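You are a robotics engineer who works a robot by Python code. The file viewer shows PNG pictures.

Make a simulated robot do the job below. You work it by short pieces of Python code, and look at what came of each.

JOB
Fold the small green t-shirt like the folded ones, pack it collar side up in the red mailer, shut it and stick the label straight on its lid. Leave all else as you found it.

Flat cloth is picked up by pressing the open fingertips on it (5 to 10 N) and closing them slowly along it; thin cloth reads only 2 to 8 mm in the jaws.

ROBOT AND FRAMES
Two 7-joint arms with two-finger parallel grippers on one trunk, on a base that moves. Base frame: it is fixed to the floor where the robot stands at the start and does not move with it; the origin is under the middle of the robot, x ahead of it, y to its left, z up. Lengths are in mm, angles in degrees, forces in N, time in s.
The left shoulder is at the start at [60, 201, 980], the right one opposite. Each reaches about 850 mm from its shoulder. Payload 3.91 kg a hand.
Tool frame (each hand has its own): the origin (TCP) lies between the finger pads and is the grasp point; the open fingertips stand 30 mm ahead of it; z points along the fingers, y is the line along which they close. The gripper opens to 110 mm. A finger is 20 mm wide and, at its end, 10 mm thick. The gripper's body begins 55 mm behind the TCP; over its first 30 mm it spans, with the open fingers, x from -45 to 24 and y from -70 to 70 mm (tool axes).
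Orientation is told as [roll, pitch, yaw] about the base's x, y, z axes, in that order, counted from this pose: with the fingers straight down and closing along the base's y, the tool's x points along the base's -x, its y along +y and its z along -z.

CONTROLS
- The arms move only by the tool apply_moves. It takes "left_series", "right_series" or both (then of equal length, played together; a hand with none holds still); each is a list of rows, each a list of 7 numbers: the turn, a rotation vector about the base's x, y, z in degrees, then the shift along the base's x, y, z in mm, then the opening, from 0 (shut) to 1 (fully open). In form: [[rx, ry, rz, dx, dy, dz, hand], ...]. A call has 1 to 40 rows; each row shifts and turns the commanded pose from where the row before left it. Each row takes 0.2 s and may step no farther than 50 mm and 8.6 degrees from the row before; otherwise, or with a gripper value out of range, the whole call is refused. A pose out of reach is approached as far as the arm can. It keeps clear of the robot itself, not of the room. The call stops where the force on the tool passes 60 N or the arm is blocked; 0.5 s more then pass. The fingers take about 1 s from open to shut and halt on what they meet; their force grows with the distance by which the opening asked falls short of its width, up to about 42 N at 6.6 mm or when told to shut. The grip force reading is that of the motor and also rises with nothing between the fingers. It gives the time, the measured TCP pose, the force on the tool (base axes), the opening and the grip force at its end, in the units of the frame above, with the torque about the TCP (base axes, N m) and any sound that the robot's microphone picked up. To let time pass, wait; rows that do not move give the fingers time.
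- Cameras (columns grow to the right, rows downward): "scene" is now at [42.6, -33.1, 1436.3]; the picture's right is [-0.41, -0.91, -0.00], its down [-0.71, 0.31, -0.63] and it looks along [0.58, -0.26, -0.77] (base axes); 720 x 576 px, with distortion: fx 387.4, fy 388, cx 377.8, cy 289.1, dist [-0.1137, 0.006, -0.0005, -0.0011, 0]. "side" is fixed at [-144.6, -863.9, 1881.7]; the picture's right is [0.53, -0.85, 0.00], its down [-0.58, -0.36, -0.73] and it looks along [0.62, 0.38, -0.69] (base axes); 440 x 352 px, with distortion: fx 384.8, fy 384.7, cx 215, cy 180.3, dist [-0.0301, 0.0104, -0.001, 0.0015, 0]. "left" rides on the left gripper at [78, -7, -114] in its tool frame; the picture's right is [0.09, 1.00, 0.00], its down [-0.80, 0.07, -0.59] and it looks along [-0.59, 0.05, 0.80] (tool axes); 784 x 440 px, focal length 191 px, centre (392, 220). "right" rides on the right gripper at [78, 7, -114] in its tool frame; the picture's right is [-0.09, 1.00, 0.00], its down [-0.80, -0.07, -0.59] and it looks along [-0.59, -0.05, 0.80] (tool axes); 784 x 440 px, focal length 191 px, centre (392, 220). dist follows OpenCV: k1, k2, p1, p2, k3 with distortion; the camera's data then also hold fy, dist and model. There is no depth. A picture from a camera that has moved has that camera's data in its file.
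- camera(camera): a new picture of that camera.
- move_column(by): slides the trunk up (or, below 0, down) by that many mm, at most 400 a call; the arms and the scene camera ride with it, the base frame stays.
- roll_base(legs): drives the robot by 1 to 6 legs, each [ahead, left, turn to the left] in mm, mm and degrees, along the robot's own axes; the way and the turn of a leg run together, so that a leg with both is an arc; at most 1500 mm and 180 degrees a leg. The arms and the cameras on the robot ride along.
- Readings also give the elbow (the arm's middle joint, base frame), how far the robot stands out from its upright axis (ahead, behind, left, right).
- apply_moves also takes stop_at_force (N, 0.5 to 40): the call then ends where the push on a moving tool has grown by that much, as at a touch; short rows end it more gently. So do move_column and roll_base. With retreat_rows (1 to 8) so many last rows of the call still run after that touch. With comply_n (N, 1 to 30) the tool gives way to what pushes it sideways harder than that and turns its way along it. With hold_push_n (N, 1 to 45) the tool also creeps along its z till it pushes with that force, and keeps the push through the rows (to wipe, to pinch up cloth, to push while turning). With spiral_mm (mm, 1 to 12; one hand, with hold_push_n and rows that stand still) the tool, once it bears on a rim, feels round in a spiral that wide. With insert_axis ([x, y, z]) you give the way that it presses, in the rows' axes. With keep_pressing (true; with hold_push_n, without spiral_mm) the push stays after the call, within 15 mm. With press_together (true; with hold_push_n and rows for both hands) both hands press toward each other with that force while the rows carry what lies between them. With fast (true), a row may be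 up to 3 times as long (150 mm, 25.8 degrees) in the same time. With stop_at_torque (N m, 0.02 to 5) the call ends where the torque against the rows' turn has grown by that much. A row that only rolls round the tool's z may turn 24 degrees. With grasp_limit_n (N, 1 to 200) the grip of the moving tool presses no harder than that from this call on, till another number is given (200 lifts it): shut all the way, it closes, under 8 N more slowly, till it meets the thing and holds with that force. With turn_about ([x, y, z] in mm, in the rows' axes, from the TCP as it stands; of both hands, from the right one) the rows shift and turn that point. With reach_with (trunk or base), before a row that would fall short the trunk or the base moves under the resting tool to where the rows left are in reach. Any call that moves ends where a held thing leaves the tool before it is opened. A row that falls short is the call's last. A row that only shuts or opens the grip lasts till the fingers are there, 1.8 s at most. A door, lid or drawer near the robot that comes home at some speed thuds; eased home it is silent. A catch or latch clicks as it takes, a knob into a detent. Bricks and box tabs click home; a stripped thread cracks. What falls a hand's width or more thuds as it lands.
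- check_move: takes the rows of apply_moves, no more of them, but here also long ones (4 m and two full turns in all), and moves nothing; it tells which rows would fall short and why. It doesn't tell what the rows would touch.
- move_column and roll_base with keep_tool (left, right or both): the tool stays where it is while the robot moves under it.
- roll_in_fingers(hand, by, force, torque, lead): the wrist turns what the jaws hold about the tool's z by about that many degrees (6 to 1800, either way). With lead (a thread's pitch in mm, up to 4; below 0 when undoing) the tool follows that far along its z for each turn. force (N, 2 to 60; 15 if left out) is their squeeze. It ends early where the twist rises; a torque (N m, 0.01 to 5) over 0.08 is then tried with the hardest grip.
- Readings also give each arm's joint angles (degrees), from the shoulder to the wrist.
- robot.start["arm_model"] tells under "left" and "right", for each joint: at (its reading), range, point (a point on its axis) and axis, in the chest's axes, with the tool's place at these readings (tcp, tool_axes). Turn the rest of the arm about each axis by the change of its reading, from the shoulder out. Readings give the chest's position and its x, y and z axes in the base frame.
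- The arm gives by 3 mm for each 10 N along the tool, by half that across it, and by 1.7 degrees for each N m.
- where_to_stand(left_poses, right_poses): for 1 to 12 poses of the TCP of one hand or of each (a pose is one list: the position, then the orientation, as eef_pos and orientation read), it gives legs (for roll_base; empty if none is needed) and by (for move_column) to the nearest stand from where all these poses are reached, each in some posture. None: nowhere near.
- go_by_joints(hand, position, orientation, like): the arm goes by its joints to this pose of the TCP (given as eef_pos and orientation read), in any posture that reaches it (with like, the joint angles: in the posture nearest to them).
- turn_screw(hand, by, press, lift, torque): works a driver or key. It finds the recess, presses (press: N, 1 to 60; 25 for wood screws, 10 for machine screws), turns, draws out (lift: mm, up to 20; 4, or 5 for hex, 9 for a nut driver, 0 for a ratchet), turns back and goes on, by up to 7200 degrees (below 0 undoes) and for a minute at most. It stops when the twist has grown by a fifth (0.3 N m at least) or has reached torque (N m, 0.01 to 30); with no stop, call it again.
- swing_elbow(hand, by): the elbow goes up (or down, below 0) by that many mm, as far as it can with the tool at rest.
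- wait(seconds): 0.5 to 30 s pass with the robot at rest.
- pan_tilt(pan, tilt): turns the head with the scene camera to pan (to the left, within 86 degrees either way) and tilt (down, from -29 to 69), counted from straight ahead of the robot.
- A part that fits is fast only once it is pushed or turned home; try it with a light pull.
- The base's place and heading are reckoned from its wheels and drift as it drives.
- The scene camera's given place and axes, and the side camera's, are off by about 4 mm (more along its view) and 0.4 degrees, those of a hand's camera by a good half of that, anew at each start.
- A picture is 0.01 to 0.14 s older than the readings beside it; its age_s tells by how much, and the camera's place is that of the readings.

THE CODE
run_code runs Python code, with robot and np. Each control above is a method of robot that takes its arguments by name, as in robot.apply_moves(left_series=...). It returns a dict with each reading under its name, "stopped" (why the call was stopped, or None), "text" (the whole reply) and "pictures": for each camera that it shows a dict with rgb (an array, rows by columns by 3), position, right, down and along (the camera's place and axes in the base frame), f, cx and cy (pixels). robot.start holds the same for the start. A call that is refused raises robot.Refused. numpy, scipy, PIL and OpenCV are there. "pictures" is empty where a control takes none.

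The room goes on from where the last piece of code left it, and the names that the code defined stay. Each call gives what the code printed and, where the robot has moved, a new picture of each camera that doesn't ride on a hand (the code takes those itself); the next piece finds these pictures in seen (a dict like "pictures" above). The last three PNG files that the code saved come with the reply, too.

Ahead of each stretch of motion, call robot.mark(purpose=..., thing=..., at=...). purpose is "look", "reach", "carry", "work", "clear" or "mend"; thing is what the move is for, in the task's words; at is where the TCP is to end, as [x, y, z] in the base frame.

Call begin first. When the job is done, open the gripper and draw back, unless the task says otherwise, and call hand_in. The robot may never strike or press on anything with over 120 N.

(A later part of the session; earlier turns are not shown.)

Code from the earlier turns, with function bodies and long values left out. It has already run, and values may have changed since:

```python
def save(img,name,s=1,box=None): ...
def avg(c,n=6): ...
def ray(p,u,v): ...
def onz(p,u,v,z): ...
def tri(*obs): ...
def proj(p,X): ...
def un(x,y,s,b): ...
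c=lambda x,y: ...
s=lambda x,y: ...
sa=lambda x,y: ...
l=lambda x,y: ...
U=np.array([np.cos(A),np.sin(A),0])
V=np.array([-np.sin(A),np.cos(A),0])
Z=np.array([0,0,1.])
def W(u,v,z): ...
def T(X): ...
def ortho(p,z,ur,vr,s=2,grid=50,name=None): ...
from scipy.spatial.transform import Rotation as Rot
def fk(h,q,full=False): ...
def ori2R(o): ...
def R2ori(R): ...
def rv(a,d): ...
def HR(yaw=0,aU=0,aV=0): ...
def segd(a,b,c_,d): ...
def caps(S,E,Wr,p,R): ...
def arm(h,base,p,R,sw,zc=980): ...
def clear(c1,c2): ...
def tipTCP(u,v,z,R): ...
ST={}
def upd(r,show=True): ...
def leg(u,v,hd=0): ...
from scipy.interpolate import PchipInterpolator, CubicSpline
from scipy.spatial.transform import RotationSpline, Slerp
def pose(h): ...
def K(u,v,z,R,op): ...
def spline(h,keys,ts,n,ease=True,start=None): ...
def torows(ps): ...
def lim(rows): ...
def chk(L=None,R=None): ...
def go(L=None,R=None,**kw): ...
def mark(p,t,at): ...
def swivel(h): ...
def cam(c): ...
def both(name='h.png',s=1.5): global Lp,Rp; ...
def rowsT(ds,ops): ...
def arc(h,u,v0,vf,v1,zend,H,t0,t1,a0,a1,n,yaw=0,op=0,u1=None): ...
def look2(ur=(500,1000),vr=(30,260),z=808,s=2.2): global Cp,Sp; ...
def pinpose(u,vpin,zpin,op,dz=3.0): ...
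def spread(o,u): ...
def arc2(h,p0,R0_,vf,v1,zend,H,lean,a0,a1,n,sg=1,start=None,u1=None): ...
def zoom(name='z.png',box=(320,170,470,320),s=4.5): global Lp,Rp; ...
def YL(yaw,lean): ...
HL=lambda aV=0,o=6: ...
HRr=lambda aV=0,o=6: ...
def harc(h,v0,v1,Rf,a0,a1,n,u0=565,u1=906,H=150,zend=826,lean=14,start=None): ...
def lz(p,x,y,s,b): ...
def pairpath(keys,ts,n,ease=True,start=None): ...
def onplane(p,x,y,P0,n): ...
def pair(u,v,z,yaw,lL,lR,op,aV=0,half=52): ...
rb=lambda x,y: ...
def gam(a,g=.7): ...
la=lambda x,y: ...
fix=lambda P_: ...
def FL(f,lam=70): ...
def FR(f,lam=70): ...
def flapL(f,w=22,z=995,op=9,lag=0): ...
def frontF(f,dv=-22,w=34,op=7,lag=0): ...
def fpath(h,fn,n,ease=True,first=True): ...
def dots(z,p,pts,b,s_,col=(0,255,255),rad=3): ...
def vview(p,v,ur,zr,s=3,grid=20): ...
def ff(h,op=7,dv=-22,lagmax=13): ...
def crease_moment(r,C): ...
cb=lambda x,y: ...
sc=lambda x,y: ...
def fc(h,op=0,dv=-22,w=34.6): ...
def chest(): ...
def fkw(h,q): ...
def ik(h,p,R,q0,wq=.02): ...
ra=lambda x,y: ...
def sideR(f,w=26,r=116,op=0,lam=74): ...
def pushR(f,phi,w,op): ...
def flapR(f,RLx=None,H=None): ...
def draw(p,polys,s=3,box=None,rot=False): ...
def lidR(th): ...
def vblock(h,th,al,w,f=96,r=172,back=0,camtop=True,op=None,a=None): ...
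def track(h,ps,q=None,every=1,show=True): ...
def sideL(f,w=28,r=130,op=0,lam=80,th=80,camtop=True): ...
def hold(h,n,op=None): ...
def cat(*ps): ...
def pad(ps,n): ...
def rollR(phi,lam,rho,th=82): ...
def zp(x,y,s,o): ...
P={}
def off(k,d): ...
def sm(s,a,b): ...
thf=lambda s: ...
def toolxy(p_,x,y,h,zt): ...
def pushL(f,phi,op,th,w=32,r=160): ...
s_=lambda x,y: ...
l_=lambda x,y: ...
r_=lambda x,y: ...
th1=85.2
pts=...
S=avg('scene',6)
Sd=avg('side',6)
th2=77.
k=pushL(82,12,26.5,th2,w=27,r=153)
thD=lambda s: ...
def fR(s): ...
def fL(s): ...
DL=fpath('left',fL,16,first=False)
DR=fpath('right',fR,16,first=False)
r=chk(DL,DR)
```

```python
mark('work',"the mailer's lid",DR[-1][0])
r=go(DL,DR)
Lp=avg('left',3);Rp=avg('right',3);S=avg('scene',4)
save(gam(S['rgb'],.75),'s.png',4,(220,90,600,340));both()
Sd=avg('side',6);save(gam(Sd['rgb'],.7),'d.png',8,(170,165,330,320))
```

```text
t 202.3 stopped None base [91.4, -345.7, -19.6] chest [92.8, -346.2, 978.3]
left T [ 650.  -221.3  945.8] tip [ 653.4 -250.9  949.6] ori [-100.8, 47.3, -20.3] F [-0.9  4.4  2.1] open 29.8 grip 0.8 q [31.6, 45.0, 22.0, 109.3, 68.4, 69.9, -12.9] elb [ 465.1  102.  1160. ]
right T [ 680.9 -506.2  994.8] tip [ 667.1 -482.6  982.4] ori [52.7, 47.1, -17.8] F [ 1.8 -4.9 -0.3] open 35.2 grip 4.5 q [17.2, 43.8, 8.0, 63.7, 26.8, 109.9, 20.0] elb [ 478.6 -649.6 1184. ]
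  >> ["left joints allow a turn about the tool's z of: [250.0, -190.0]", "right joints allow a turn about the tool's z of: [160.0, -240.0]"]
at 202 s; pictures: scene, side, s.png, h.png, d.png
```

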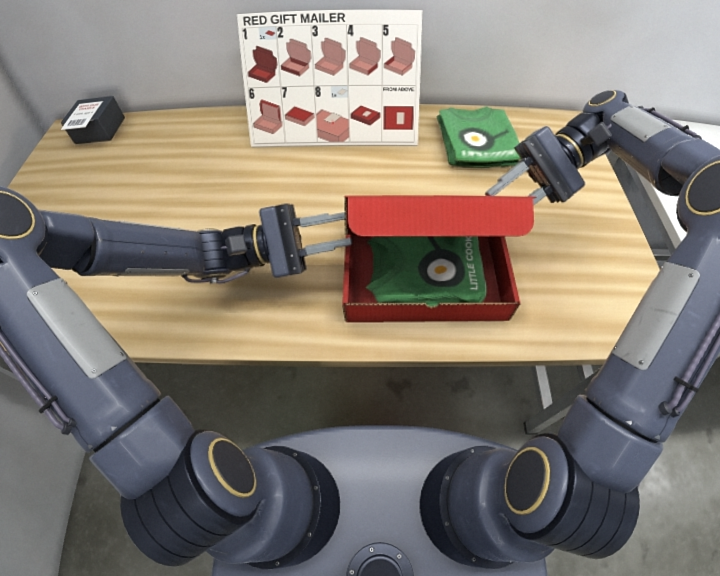

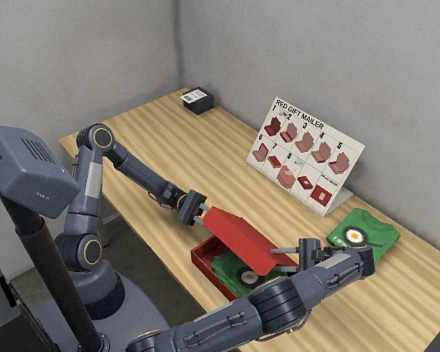

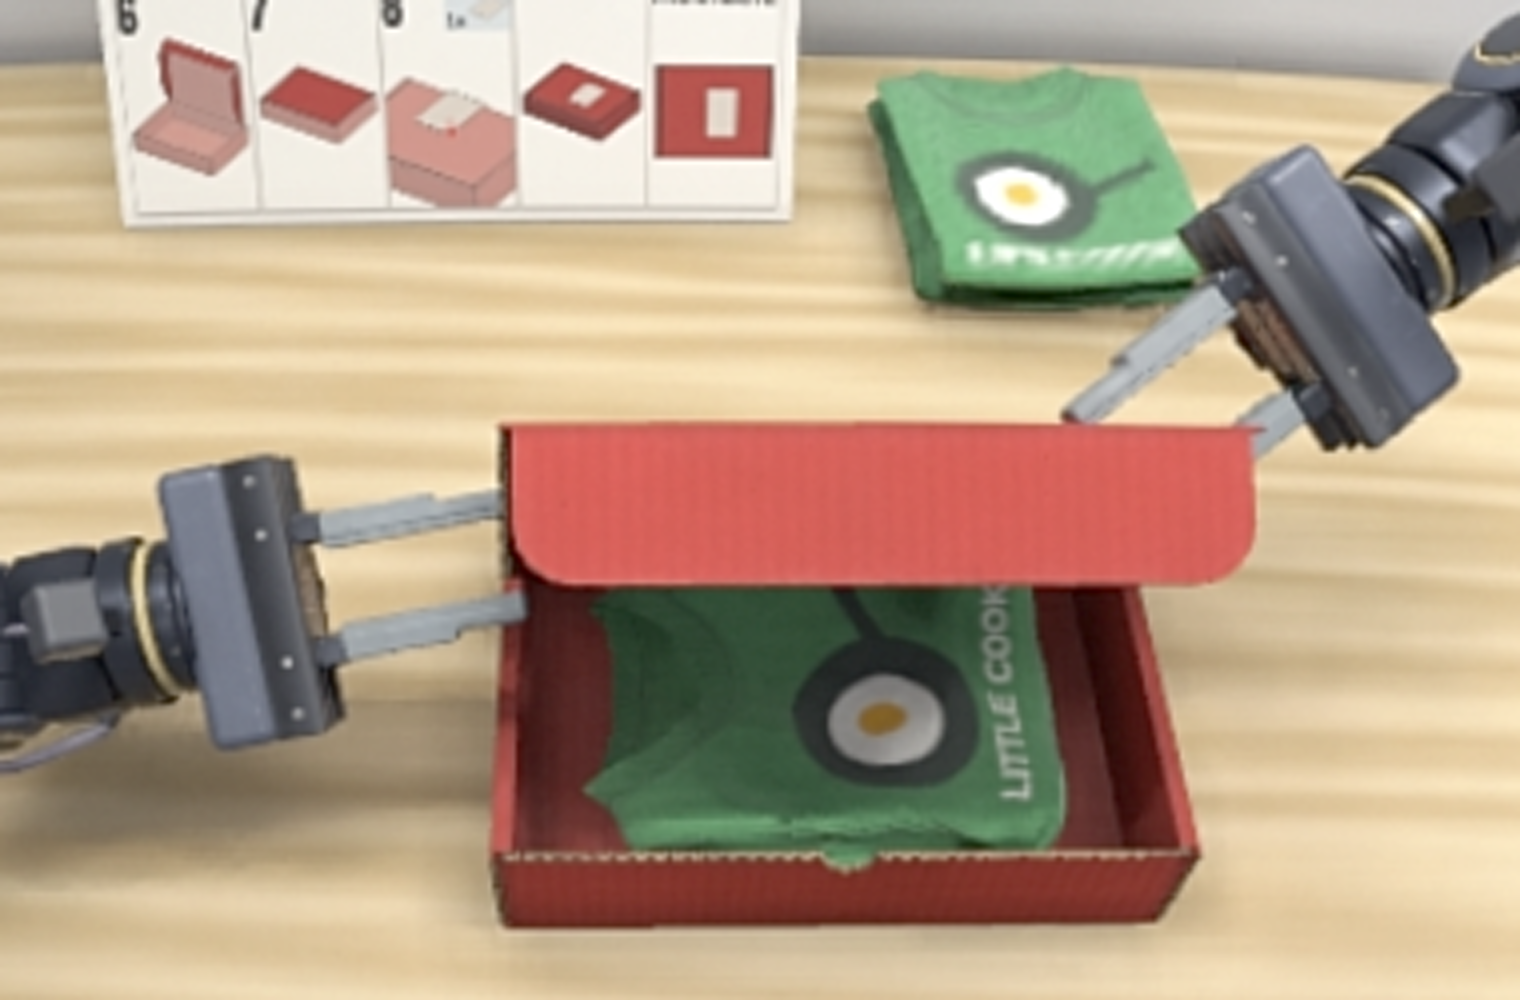

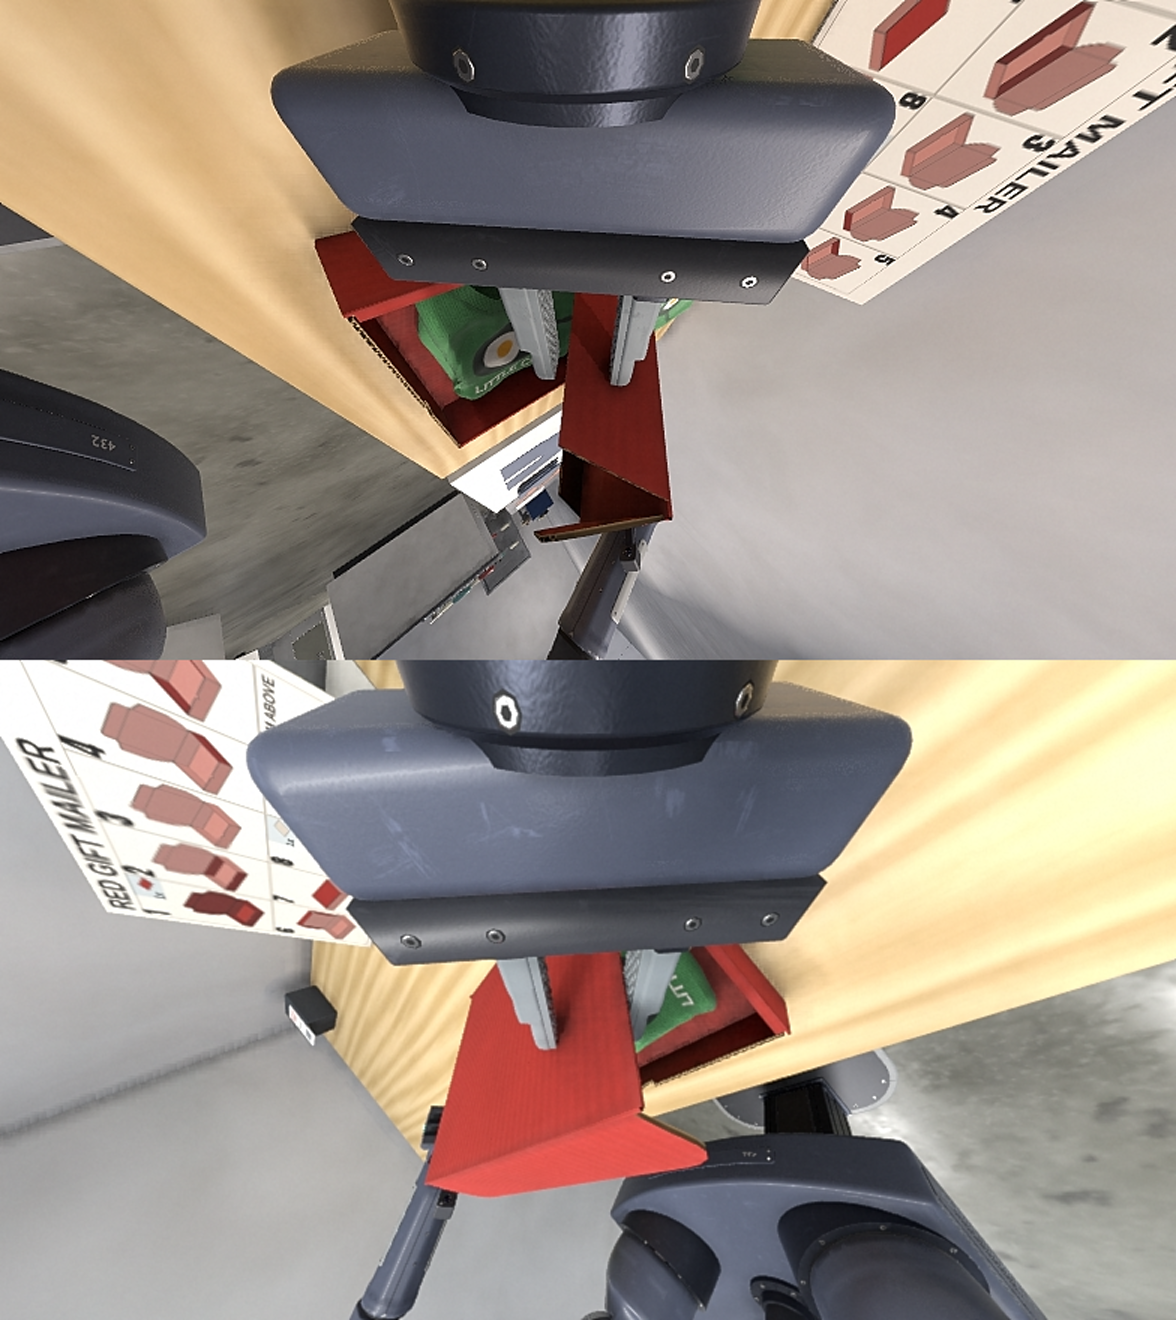

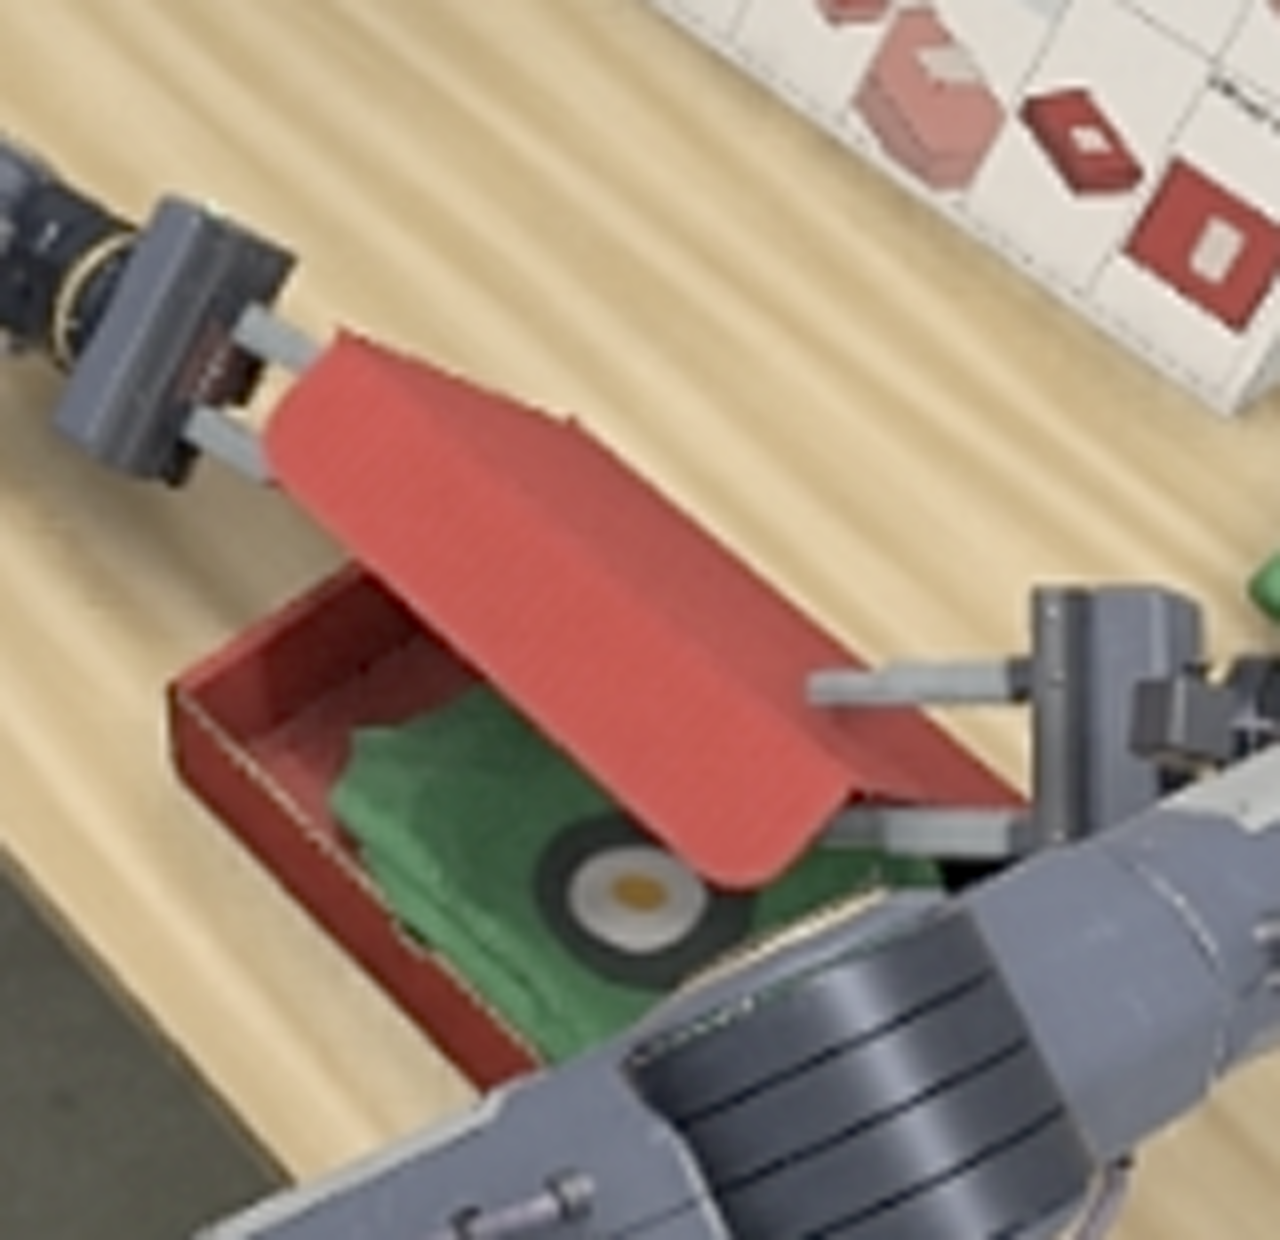

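```python
Lp=avg('left',3);S=avg('scene',6)
save(gam(S['rgb'],.6),'s.png',12,(315,185,385,275));save(Lp['rgb'],'a.png',6,(320,70,580,300))
ortho(S,865,(540,830),(-570,-190),3,50,'o.png');print(T(S['position']))
```

```text
[ 241.1 -297.7 1425.7]
at 202 s; pictures: s.png, a.png, o.png
```

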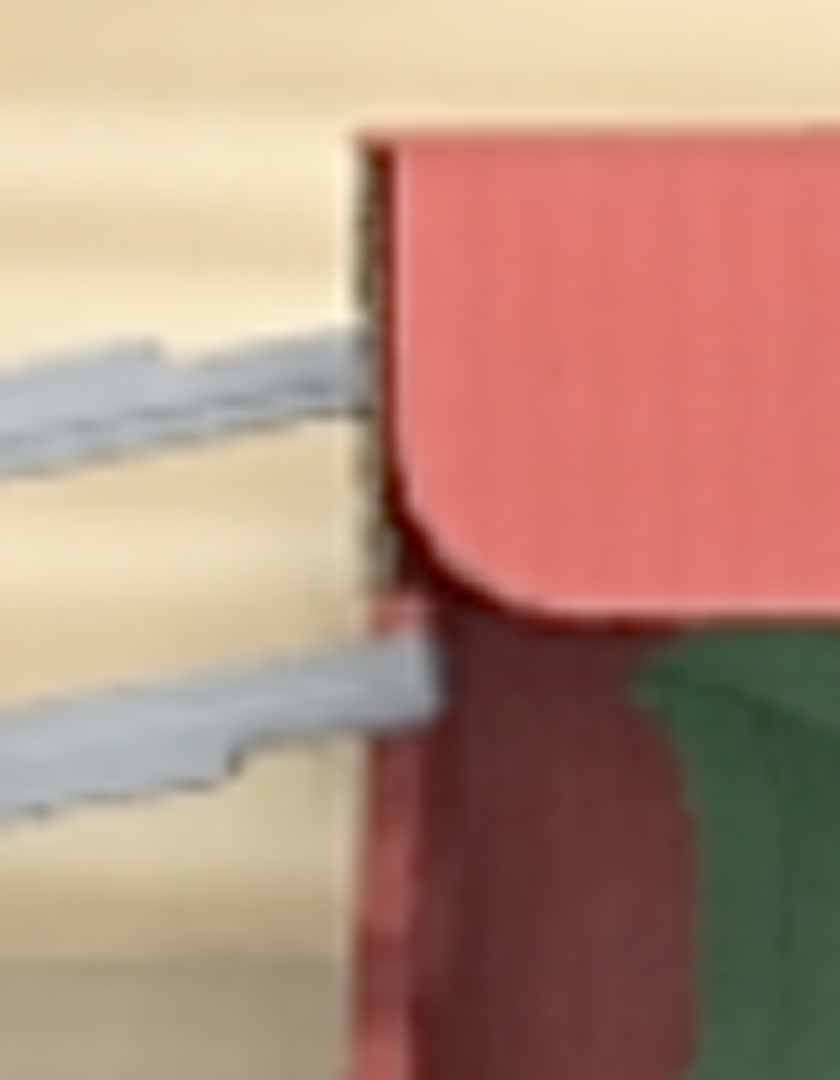

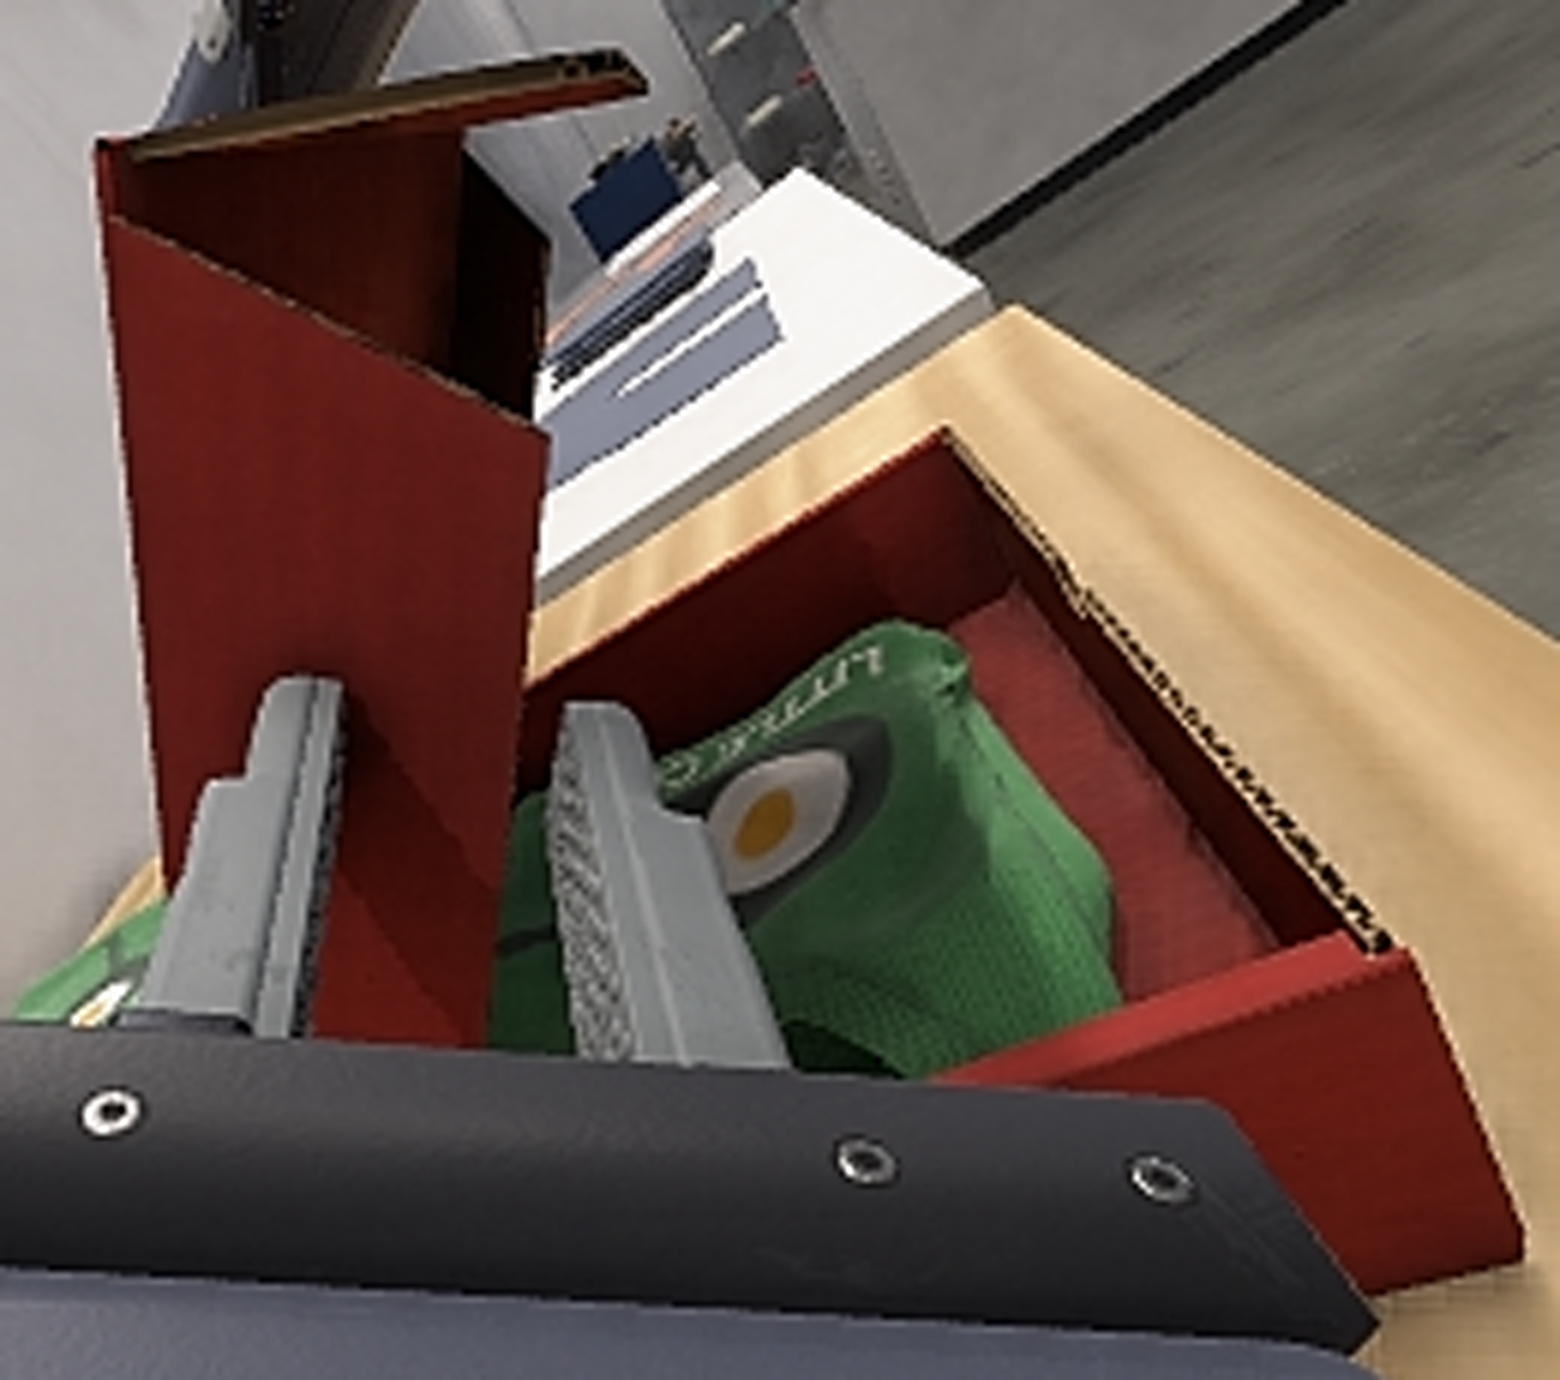

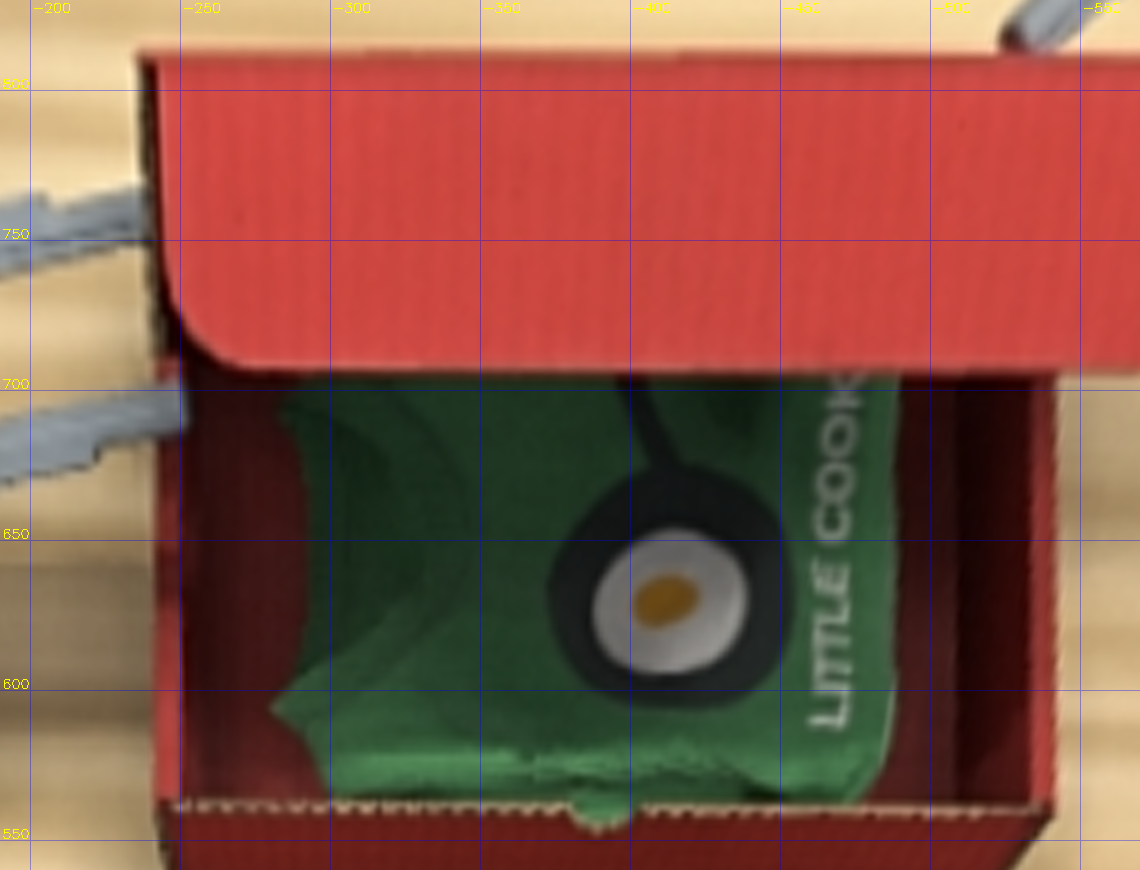

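```python
HM=W(784,-392,866);th3=49.
def topR(th,al,op,a=54,r=163.5):
    "right hand by its lid fingertip, a inboard of the lid's right edge"
    Rl=lidR(th);n=Rl@U;s=-(Rl@V);e=Rl@Z
    Pl=HM+e*r+s*(138-a)+n*1.5
    c=n*np.cos(np.radians(al))-s*np.sin(np.radians(al))
    return K(*T(Pl-c*op/2),Rl@rv(Z,al)@HR(-90,90),op)
k=topR(th3,41,35.3,a=59);print(T(k[0]+30*k[1][:,2]),R2ori(k[1]),'real',T(pose('right')[0]+30*pose('right')[1][:,2]),ST['right_orientation'])
N=30;i_=np.arange(N+1)
thE=PchipInterpolator([0,1,6,13,22,27,30],[49,48.2,38.5,30.5,24,22.2,22])(i_)
alE=PchipInterpolator([0,4,6,13,22,30],[41,42,45,66,80,80])(i_)
opE=PchipInterpolator([0,3,6,13,20,30],[35.5,36.5,43,70,82,82])(i_)
opEc=np.r_[opE[0],opE[2:],opE[-1]]
ER=[(*topR(t,a,o,a=59)[:2],c) for t,a,o,c in zip(thE,alE,opE,opEc)]
EL=[pushL(np.interp(i,[0,5,7],[87.5,91,91]),11,30.5,thE[i],w=27,r=148) for i in range(8)]
k0=EL[0];dlt=pose('left')[0]-k0[0];print('left real-model',T(dlt))
EL=[(p+dlt,R,o) for p,R,o in EL]
pe,Re,_=EL[-1];te=T(pe+30*Re[:,2]);print(te)
Rfin=HR(0,0,-10);sl=Slerp([0,1],Rot.from_matrix([Re,Rfin]))
def flapF(th,f,w):
    Rl=lidR(th);e=Rl@Z;n=Rl@U;d=e*np.cos(np.radians(f))-n*np.sin(np.radians(f));o=e*np.sin(np.radians(f))+n*np.cos(np.radians(f))
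    return HM+e*217.5+d*w+o*1.5
print('front flap pts',T(flapF(22,78,0)),T(flapF(22,78,45)),T(flapF(22,78,60)))
EL2=spline('left',[K(te[0]-6,te[1]+22,te[2]+2,sl(.1).as_matrix(),28),K(600,-222,968,sl(.42).as_matrix(),16),K(548,-310,972,sl(.75).as_matrix(),0),K(533,-395,940,sl(.96).as_matrix(),0),K(534,-410,910,Rfin,0)],[4,10,16,20.5,23],23,start=EL[-1],ease=.1)
EL=cat(EL,EL2)
EL=[(p,R,0 if 0<o<14 else o) for p,R,o in EL]
r=chk(EL,ER);q=track('left',EL,every=3);q=track('right',ER,every=5)
```

```text
[ 667.8 -482.6  981.6] [ 49.  49. -19.] real [ 667.1 -482.6  982.4] [52.7, 47.1, -17.8]
left real-model [-1.   4.6 -0.7]
[ 639.6 -252.4  921.1]
front flap pts [ 581.1 -392.   948.3] [ 555.9 -392.   911. ] [ 547.5 -392.   898.6]
L (np.float64(28.7), np.float64(6.6))
R (np.float64(6.8), np.float64(3.7))
every row is in reach
0 [ 654.3 -250.8  949.6] op 30.5 [ 32.  45.  22. 110.  70.  69. -13.] 0.0 elb [ 465.  103. 1161.]
3 [ 648.3 -251.8  939.7] op 30.5 [ 32.  47.  22. 111.  69.  69. -18.] 0.0 elb [ 469.  107. 1151.]
6 [ 641.  -252.4  924.6] op 30.5 [ 34.  49.  22. 111.  68.  69. -27.] 0.0 elb [ 476.  112. 1136.]
9 [ 639.2 -245.7  921.2] op 29.9 [ 34.  48.  21. 110.  65.  69. -27.] 0.0 elb [ 472.  112. 1142.]
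12 [ 632.9 -229.8  923.6] op 27.4 [ 32.  41.  19. 110.  59.  68. -23.] 0.0 elb [ 450.  102. 1178.]
15 [ 616.3 -223.6  951.8] op 20.8 [ 25.  26.  17. 111.  48.  63. -13.] 0.0 elb [ 395.   67. 1243.]
18 [ 592.6 -225.8  969.1] op 0 [ 16.  14.  17. 112.  33.  59.   1.] 0.0 elb [ 341.   38. 1278.]
21 [ 560.2 -277.8  971.6] op 0 [ -2.  10.  21. 114.  11.  50.  28.] 0.0 elb [ 321.   17. 1291.]
24 [ 540.5 -342.4  966.1] op 0.0 [-25.  19.  21. 108. -15.  54.  59.] 0.0 elb [ 359.  -29. 1295.]
27 [ 533.  -398.6  935.8] op 0.0 [-42.  33.  17. 100. -30.  62.  75.] 0.0 elb [ 398. -115. 1287.]
30 [ 534. -410.  910.] op 0.0 [-45.  38.  15.  99. -33.  61.  77.] 0.0 elb [ 408. -143. 1279.]
0 [ 667.8 -482.6  981.6] op 35.5 [ 16.  45.   7.  61.  25. 112.  22.] 0.0 elb [ 488. -642. 1179.]
5 [ 650.7 -484.8  961.6] op 43.0 [ 17.  40.   8.  70.  21. 104.  12.] 0.0 elb [ 465. -647. 1200.]
10 [ 639.6 -495.8  944. ] op 63.3 [ 12.  37.   7.  73.   9. 100.   8.] 0.0 elb [ 456. -631. 1217.]
15 [ 635.3 -506.2  934.9] op 77.0 [ 7. 35.  5. 75. -2. 97.  8.] 0.0 elb [ 449. -615. 1232.]
20 [ 633.2 -511.2  929.5] op 82.0 [ 3. 33.  5. 79. -9. 94. 10.] 0.0 elb [ 441. -604. 1242.]
25 [ 631.  -511.4  923.9] op 82.0 [  2.  31.   5.  82. -10.  90.  10.] 0.0 elb [ 433. -604. 1247.]
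30 [ 630.3 -511.4  922. ] op 82.0 [  2.  31.   5.  83. -10.  89.  10.] 0.0 elb [ 430. -605. 1249.]
at 202 s; pictures: scene, side
```

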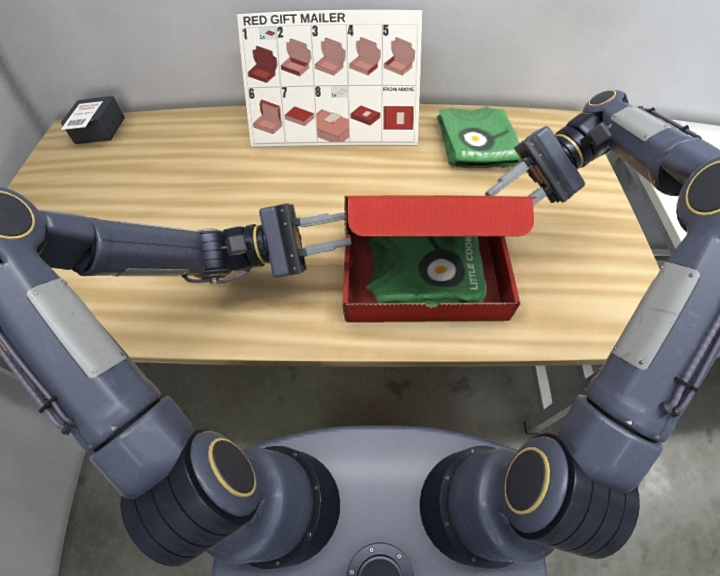

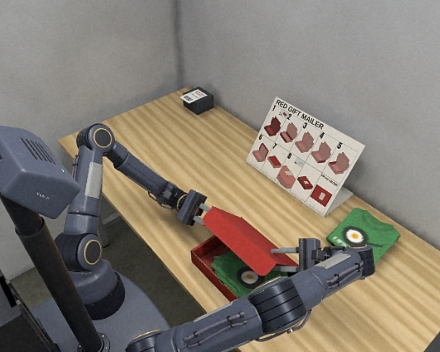

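```python
opE=PchipInterpolator([0,3,6,13,20,30],[35.5,39,48,71,82,82])(i_)
opEc=np.r_[opE[0],opE[2:],opE[-1]]
ER=[(*topR(t,a,o,a=59)[:2],c) for t,a,o,c in zip(thE,alE,opE,opEc)]
EL=EL[:8]
Rfin=HR(0,-25,-10);sl=Slerp([0,1],Rot.from_matrix([Re,Rfin]))
EL2=spline('left',[K(te[0]-7,te[1]+20,te[2]-4,sl(.1).as_matrix(),28),K(600,-216,966,sl(.45).as_matrix(),16),K(546,-300,980,sl(.78).as_matrix(),0),K(532,-392,942,sl(.96).as_matrix(),0),K(534,-410,910,Rfin,0)],[3,9.5,15.5,20.3,23],23,start=EL[-1],ease=.06)
EL=cat(EL,EL2)
EL=[(p,R,0 if 0<o<14 else o) for p,R,o in EL]
r=chk(EL,ER);q=track('left',EL,every=2)
if 'every row' in r['text'] and lim(torows(EL))[1]<8.5:
    mark('work',"the mailer's lid",ER[-1][0])
    r=go(EL,ER)
    S=avg('scene',4);save(gam(S['rgb'],.75),'s.png',4,(240,130,600,350));both()
    Sd=avg('side',6);save(gam(Sd['rgb'],.7),'d.png',8,(170,165,330,320))
```

```text
L (np.float64(26.7), np.float64(5.1))
R (np.float64(7.2), np.float64(3.7))
every row is in reach
0 [ 654.3 -250.8  949.6] op 30.5 [ 32.  45.  22. 110.  70.  69. -13.] 0.0 elb [ 465.  103. 1161.]
2 [ 651.1 -251.5  944.4] op 30.5 [ 32.  46.  22. 111.  70.  69. -16.] 0.0 elb [ 467.  105. 1156.]
4 [ 645.5 -252.1  934.3] op 30.5 [ 33.  48.  22. 111.  69.  69. -22.] 0.0 elb [ 472.  109. 1146.]
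6 [ 641.  -252.4  924.6] op 30.5 [ 34.  49.  22. 111.  68.  69. -27.] 0.0 elb [ 476.  112. 1136.]
8 [ 639.  -249.4  919.8] op 30.2 [ 34.  49.  22. 110.  66.  69. -28.] 0.0 elb [ 476.  113. 1135.]
10 [ 634.1 -234.7  917.1] op 28.4 [ 34.  46.  20. 110.  62.  69. -27.] 0.0 elb [ 463.  111. 1154.]
12 [ 626.7 -226.4  923.6] op 25.0 [ 32.  39.  19. 111.  58.  67. -25.] 0.0 elb [ 442.  100. 1186.]
14 [ 616.5 -219.8  943.8] op 21.1 [ 30.  30.  18. 112.  53.  66. -22.] 0.0 elb [ 409.   83. 1224.]
16 [ 604.1 -216.2  962.8] op 17.2 [ 26.  21.  18. 113.  47.  64. -17.] 0.0 elb [ 373.   64. 1254.]
18 [ 587.6 -224.2  971.1] op 0 [ 22.  15.  19. 115.  41.  60. -13.] 0.0 elb [ 341.   47. 1274.]
20 [ 565.1 -256.2  977.1] op 0 [ 15.   9.  22. 119.  35.  52.  -4.] 0.0 elb [ 312.   32. 1287.]
22 [ 547.4 -295.1  980. ] op 0 [  5.   7.  26. 120.  23.  44.  11.] 0.0 elb [ 304.   23. 1292.]
24 [ 538.4 -337.1  971.9] op 0.0 [ -8.  11.  27. 119.   8.  38.  30.] 0.0 elb [ 327.   10. 1293.]
26 [ 532.6 -380.8  950.8] op 0.0 [-23.  18.  21. 117.  -8.  34.  48.] 0.0 elb [ 360.  -25. 1294.]
28 [ 532.3 -402.8  928.3] op 0.0 [-32.  24.  17. 115. -16.  32.  57.] 0.0 elb [ 377.  -57. 1293.]
30 [ 534. -410.  910.] op 0.0 [-35.  27.  14. 115. -19.  30.  60.] 0.0 elb [ 386.  -75. 1291.]
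t 208.6 stopped None base [91.4, -345.7, -19.6] chest [92.1, -346.5, 978.3]
left T [ 530.4 -398.4  937. ] tip [ 534.7 -410.5  909.9] ori [-23.4, -9.7, -20.9] F [-0.8  0.8  0.9] open 0.0 grip 32.5 q [-33.7, 27.5, 15.7, 113.8, -20.1, 32.5, 58.5] elb [ 389.7  -75.2 1290. ]
right T [ 638.6 -517.   949.6] tip [ 627.9 -510.5  922.3] ori [13.1, 20.9, -17.0] F [ 1.4 -0.5  1.1] open 82.0 grip 0.0 q [3.5, 29.7, 5.2, 83.9, -8.6, 87.6, 7.0] elb [ 422.8 -610.6 1251. ]
  >> ["left joints allow a turn about the tool's z of: [270.0, -170.0]", "right joints allow a turn about the tool's z of: [210.0, -220.0]"]
at 209 s; pictures: scene, side, s.png, h.png, d.png
```

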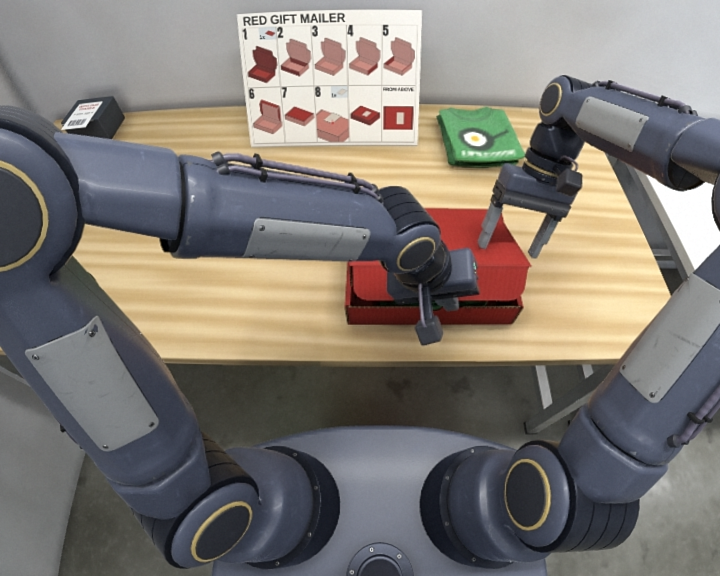

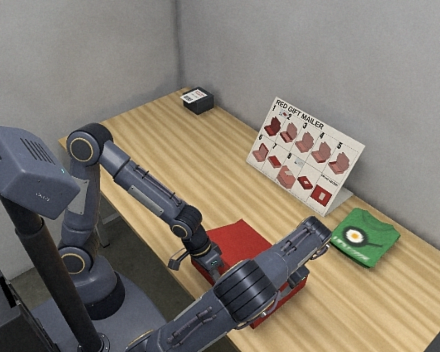

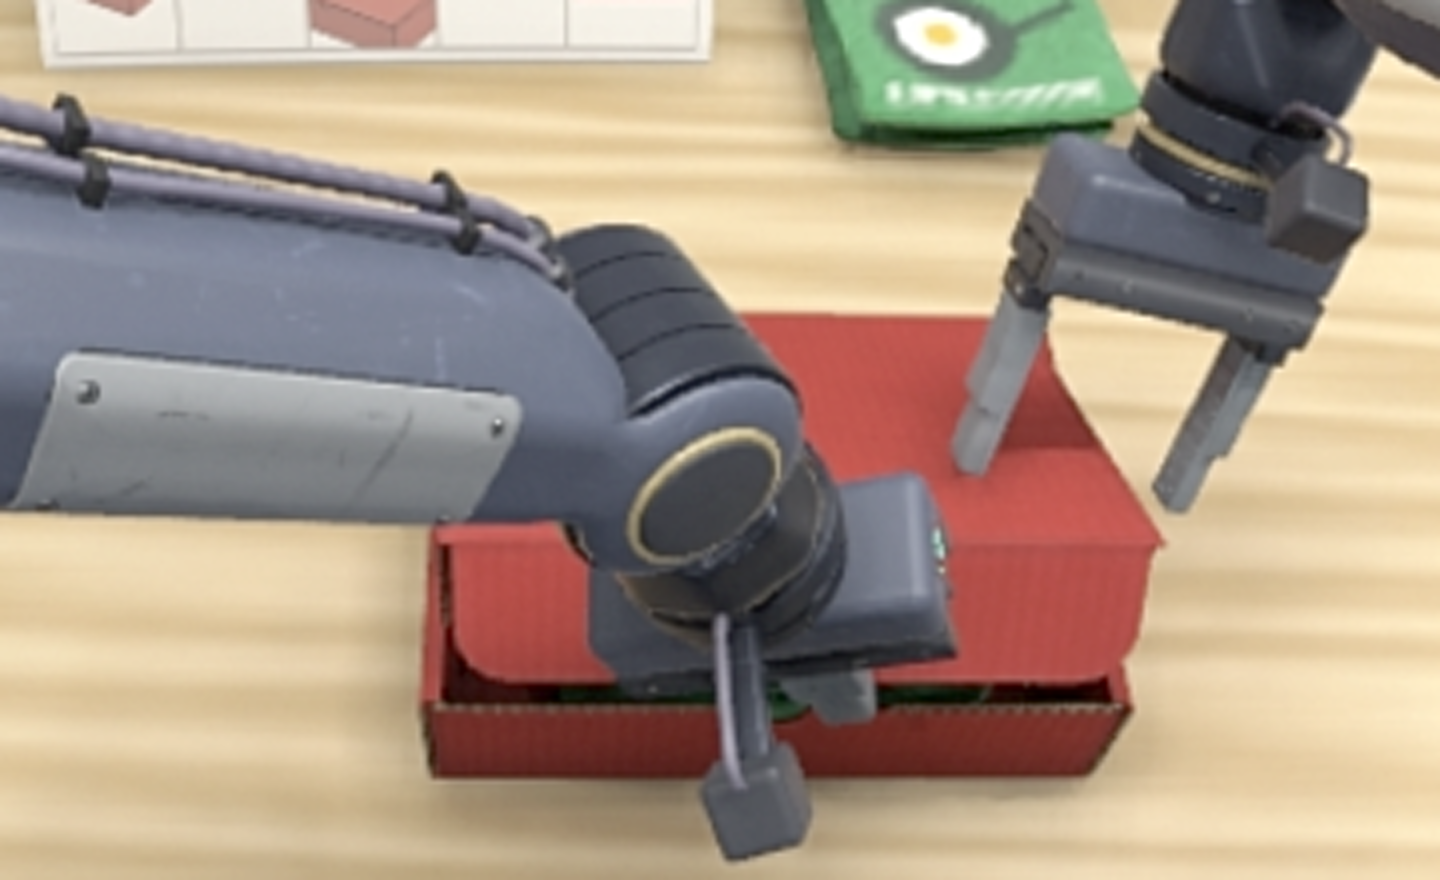

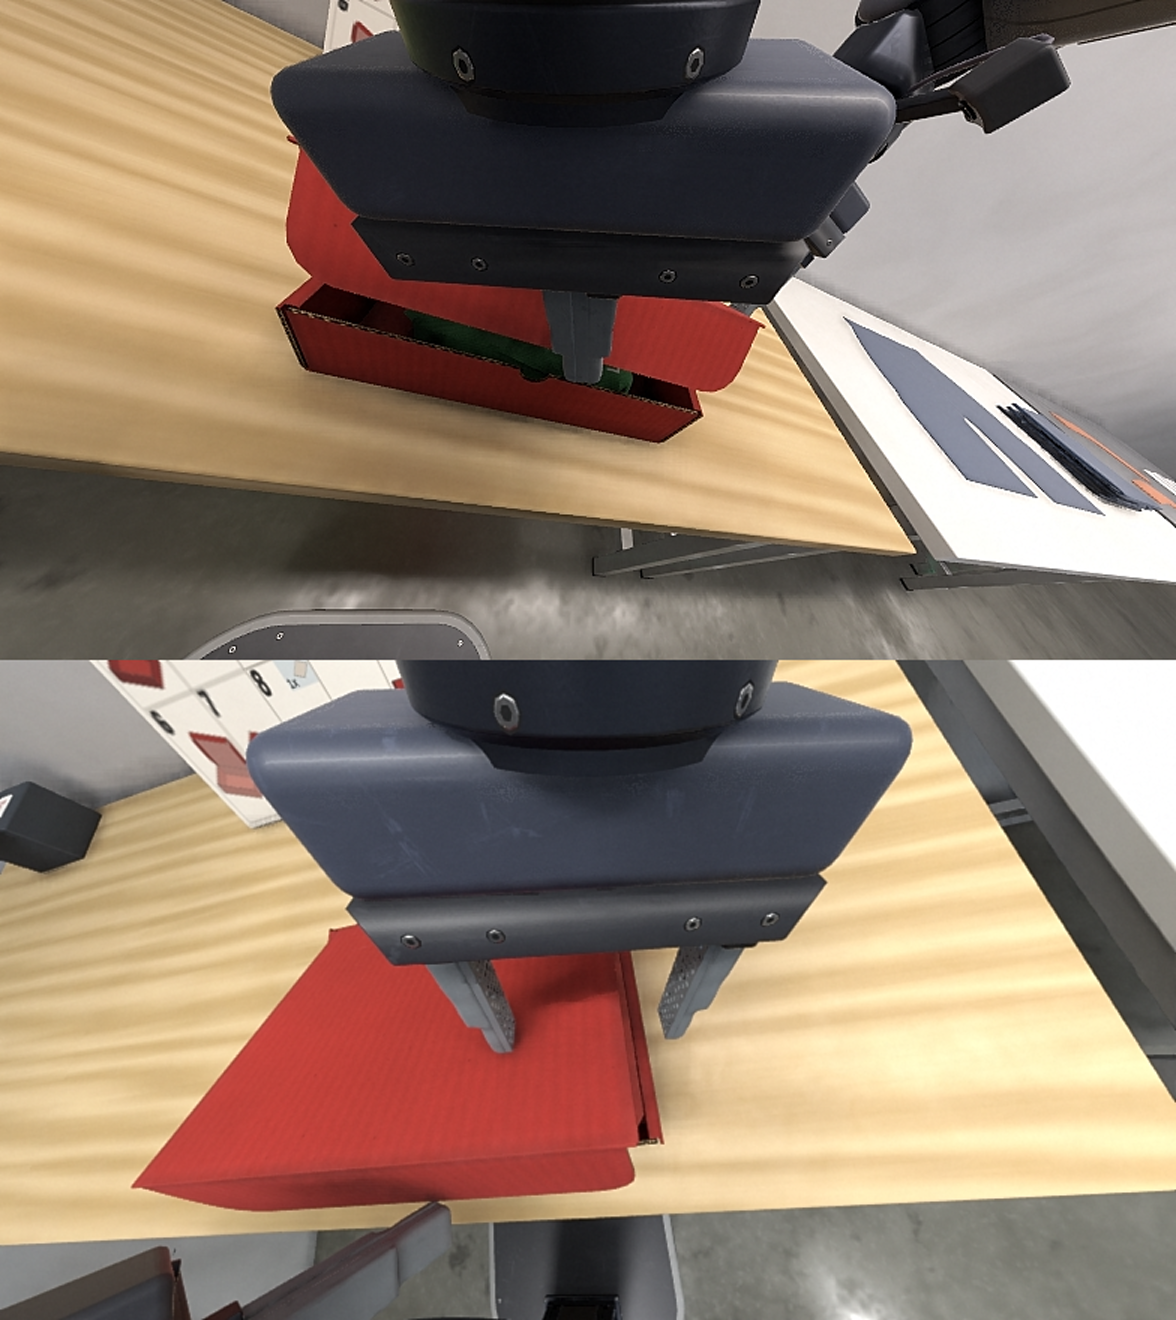

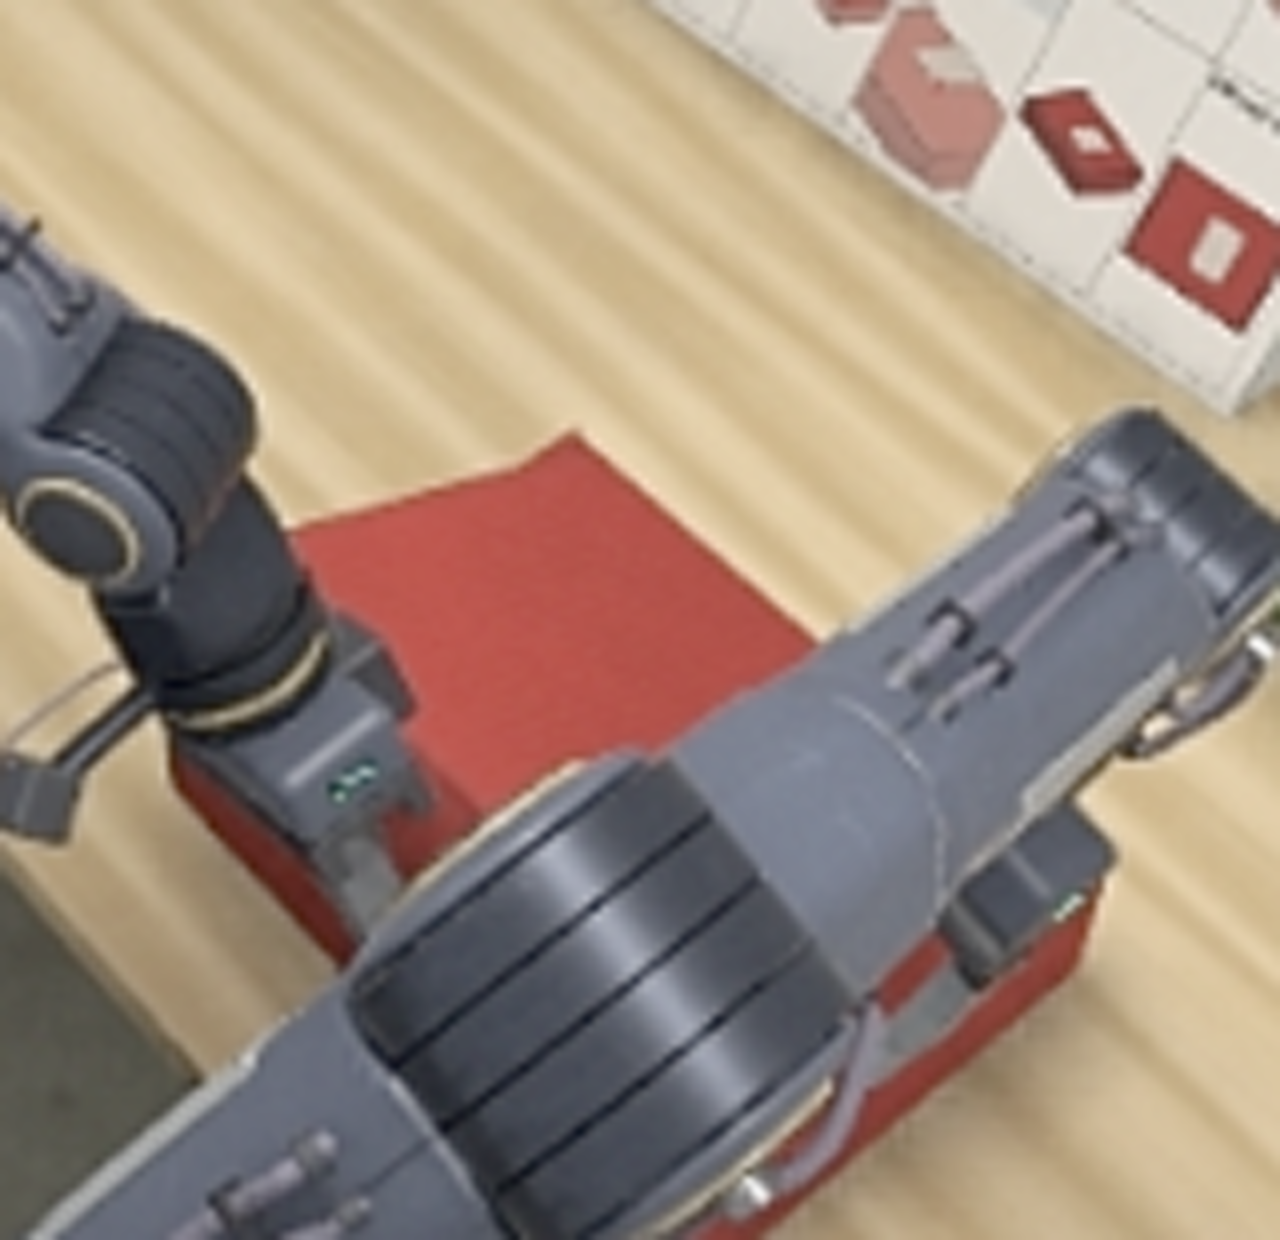

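```python
Lp=avg('left',4);Rp=avg('right',4);S=avg('scene',6)
save(np.rot90(gam(Lp['rgb'],.65),2),'a.png',4,(170,70,530,310));save(np.rot90(gam(Rp['rgb'],.65),2),'b.png',4,(80,160,470,400))
ortho(S,865,(520,830),(-620,-210),3,50,'o.png')
```

```text
at 209 s; pictures: a.png, b.png, o.png
```

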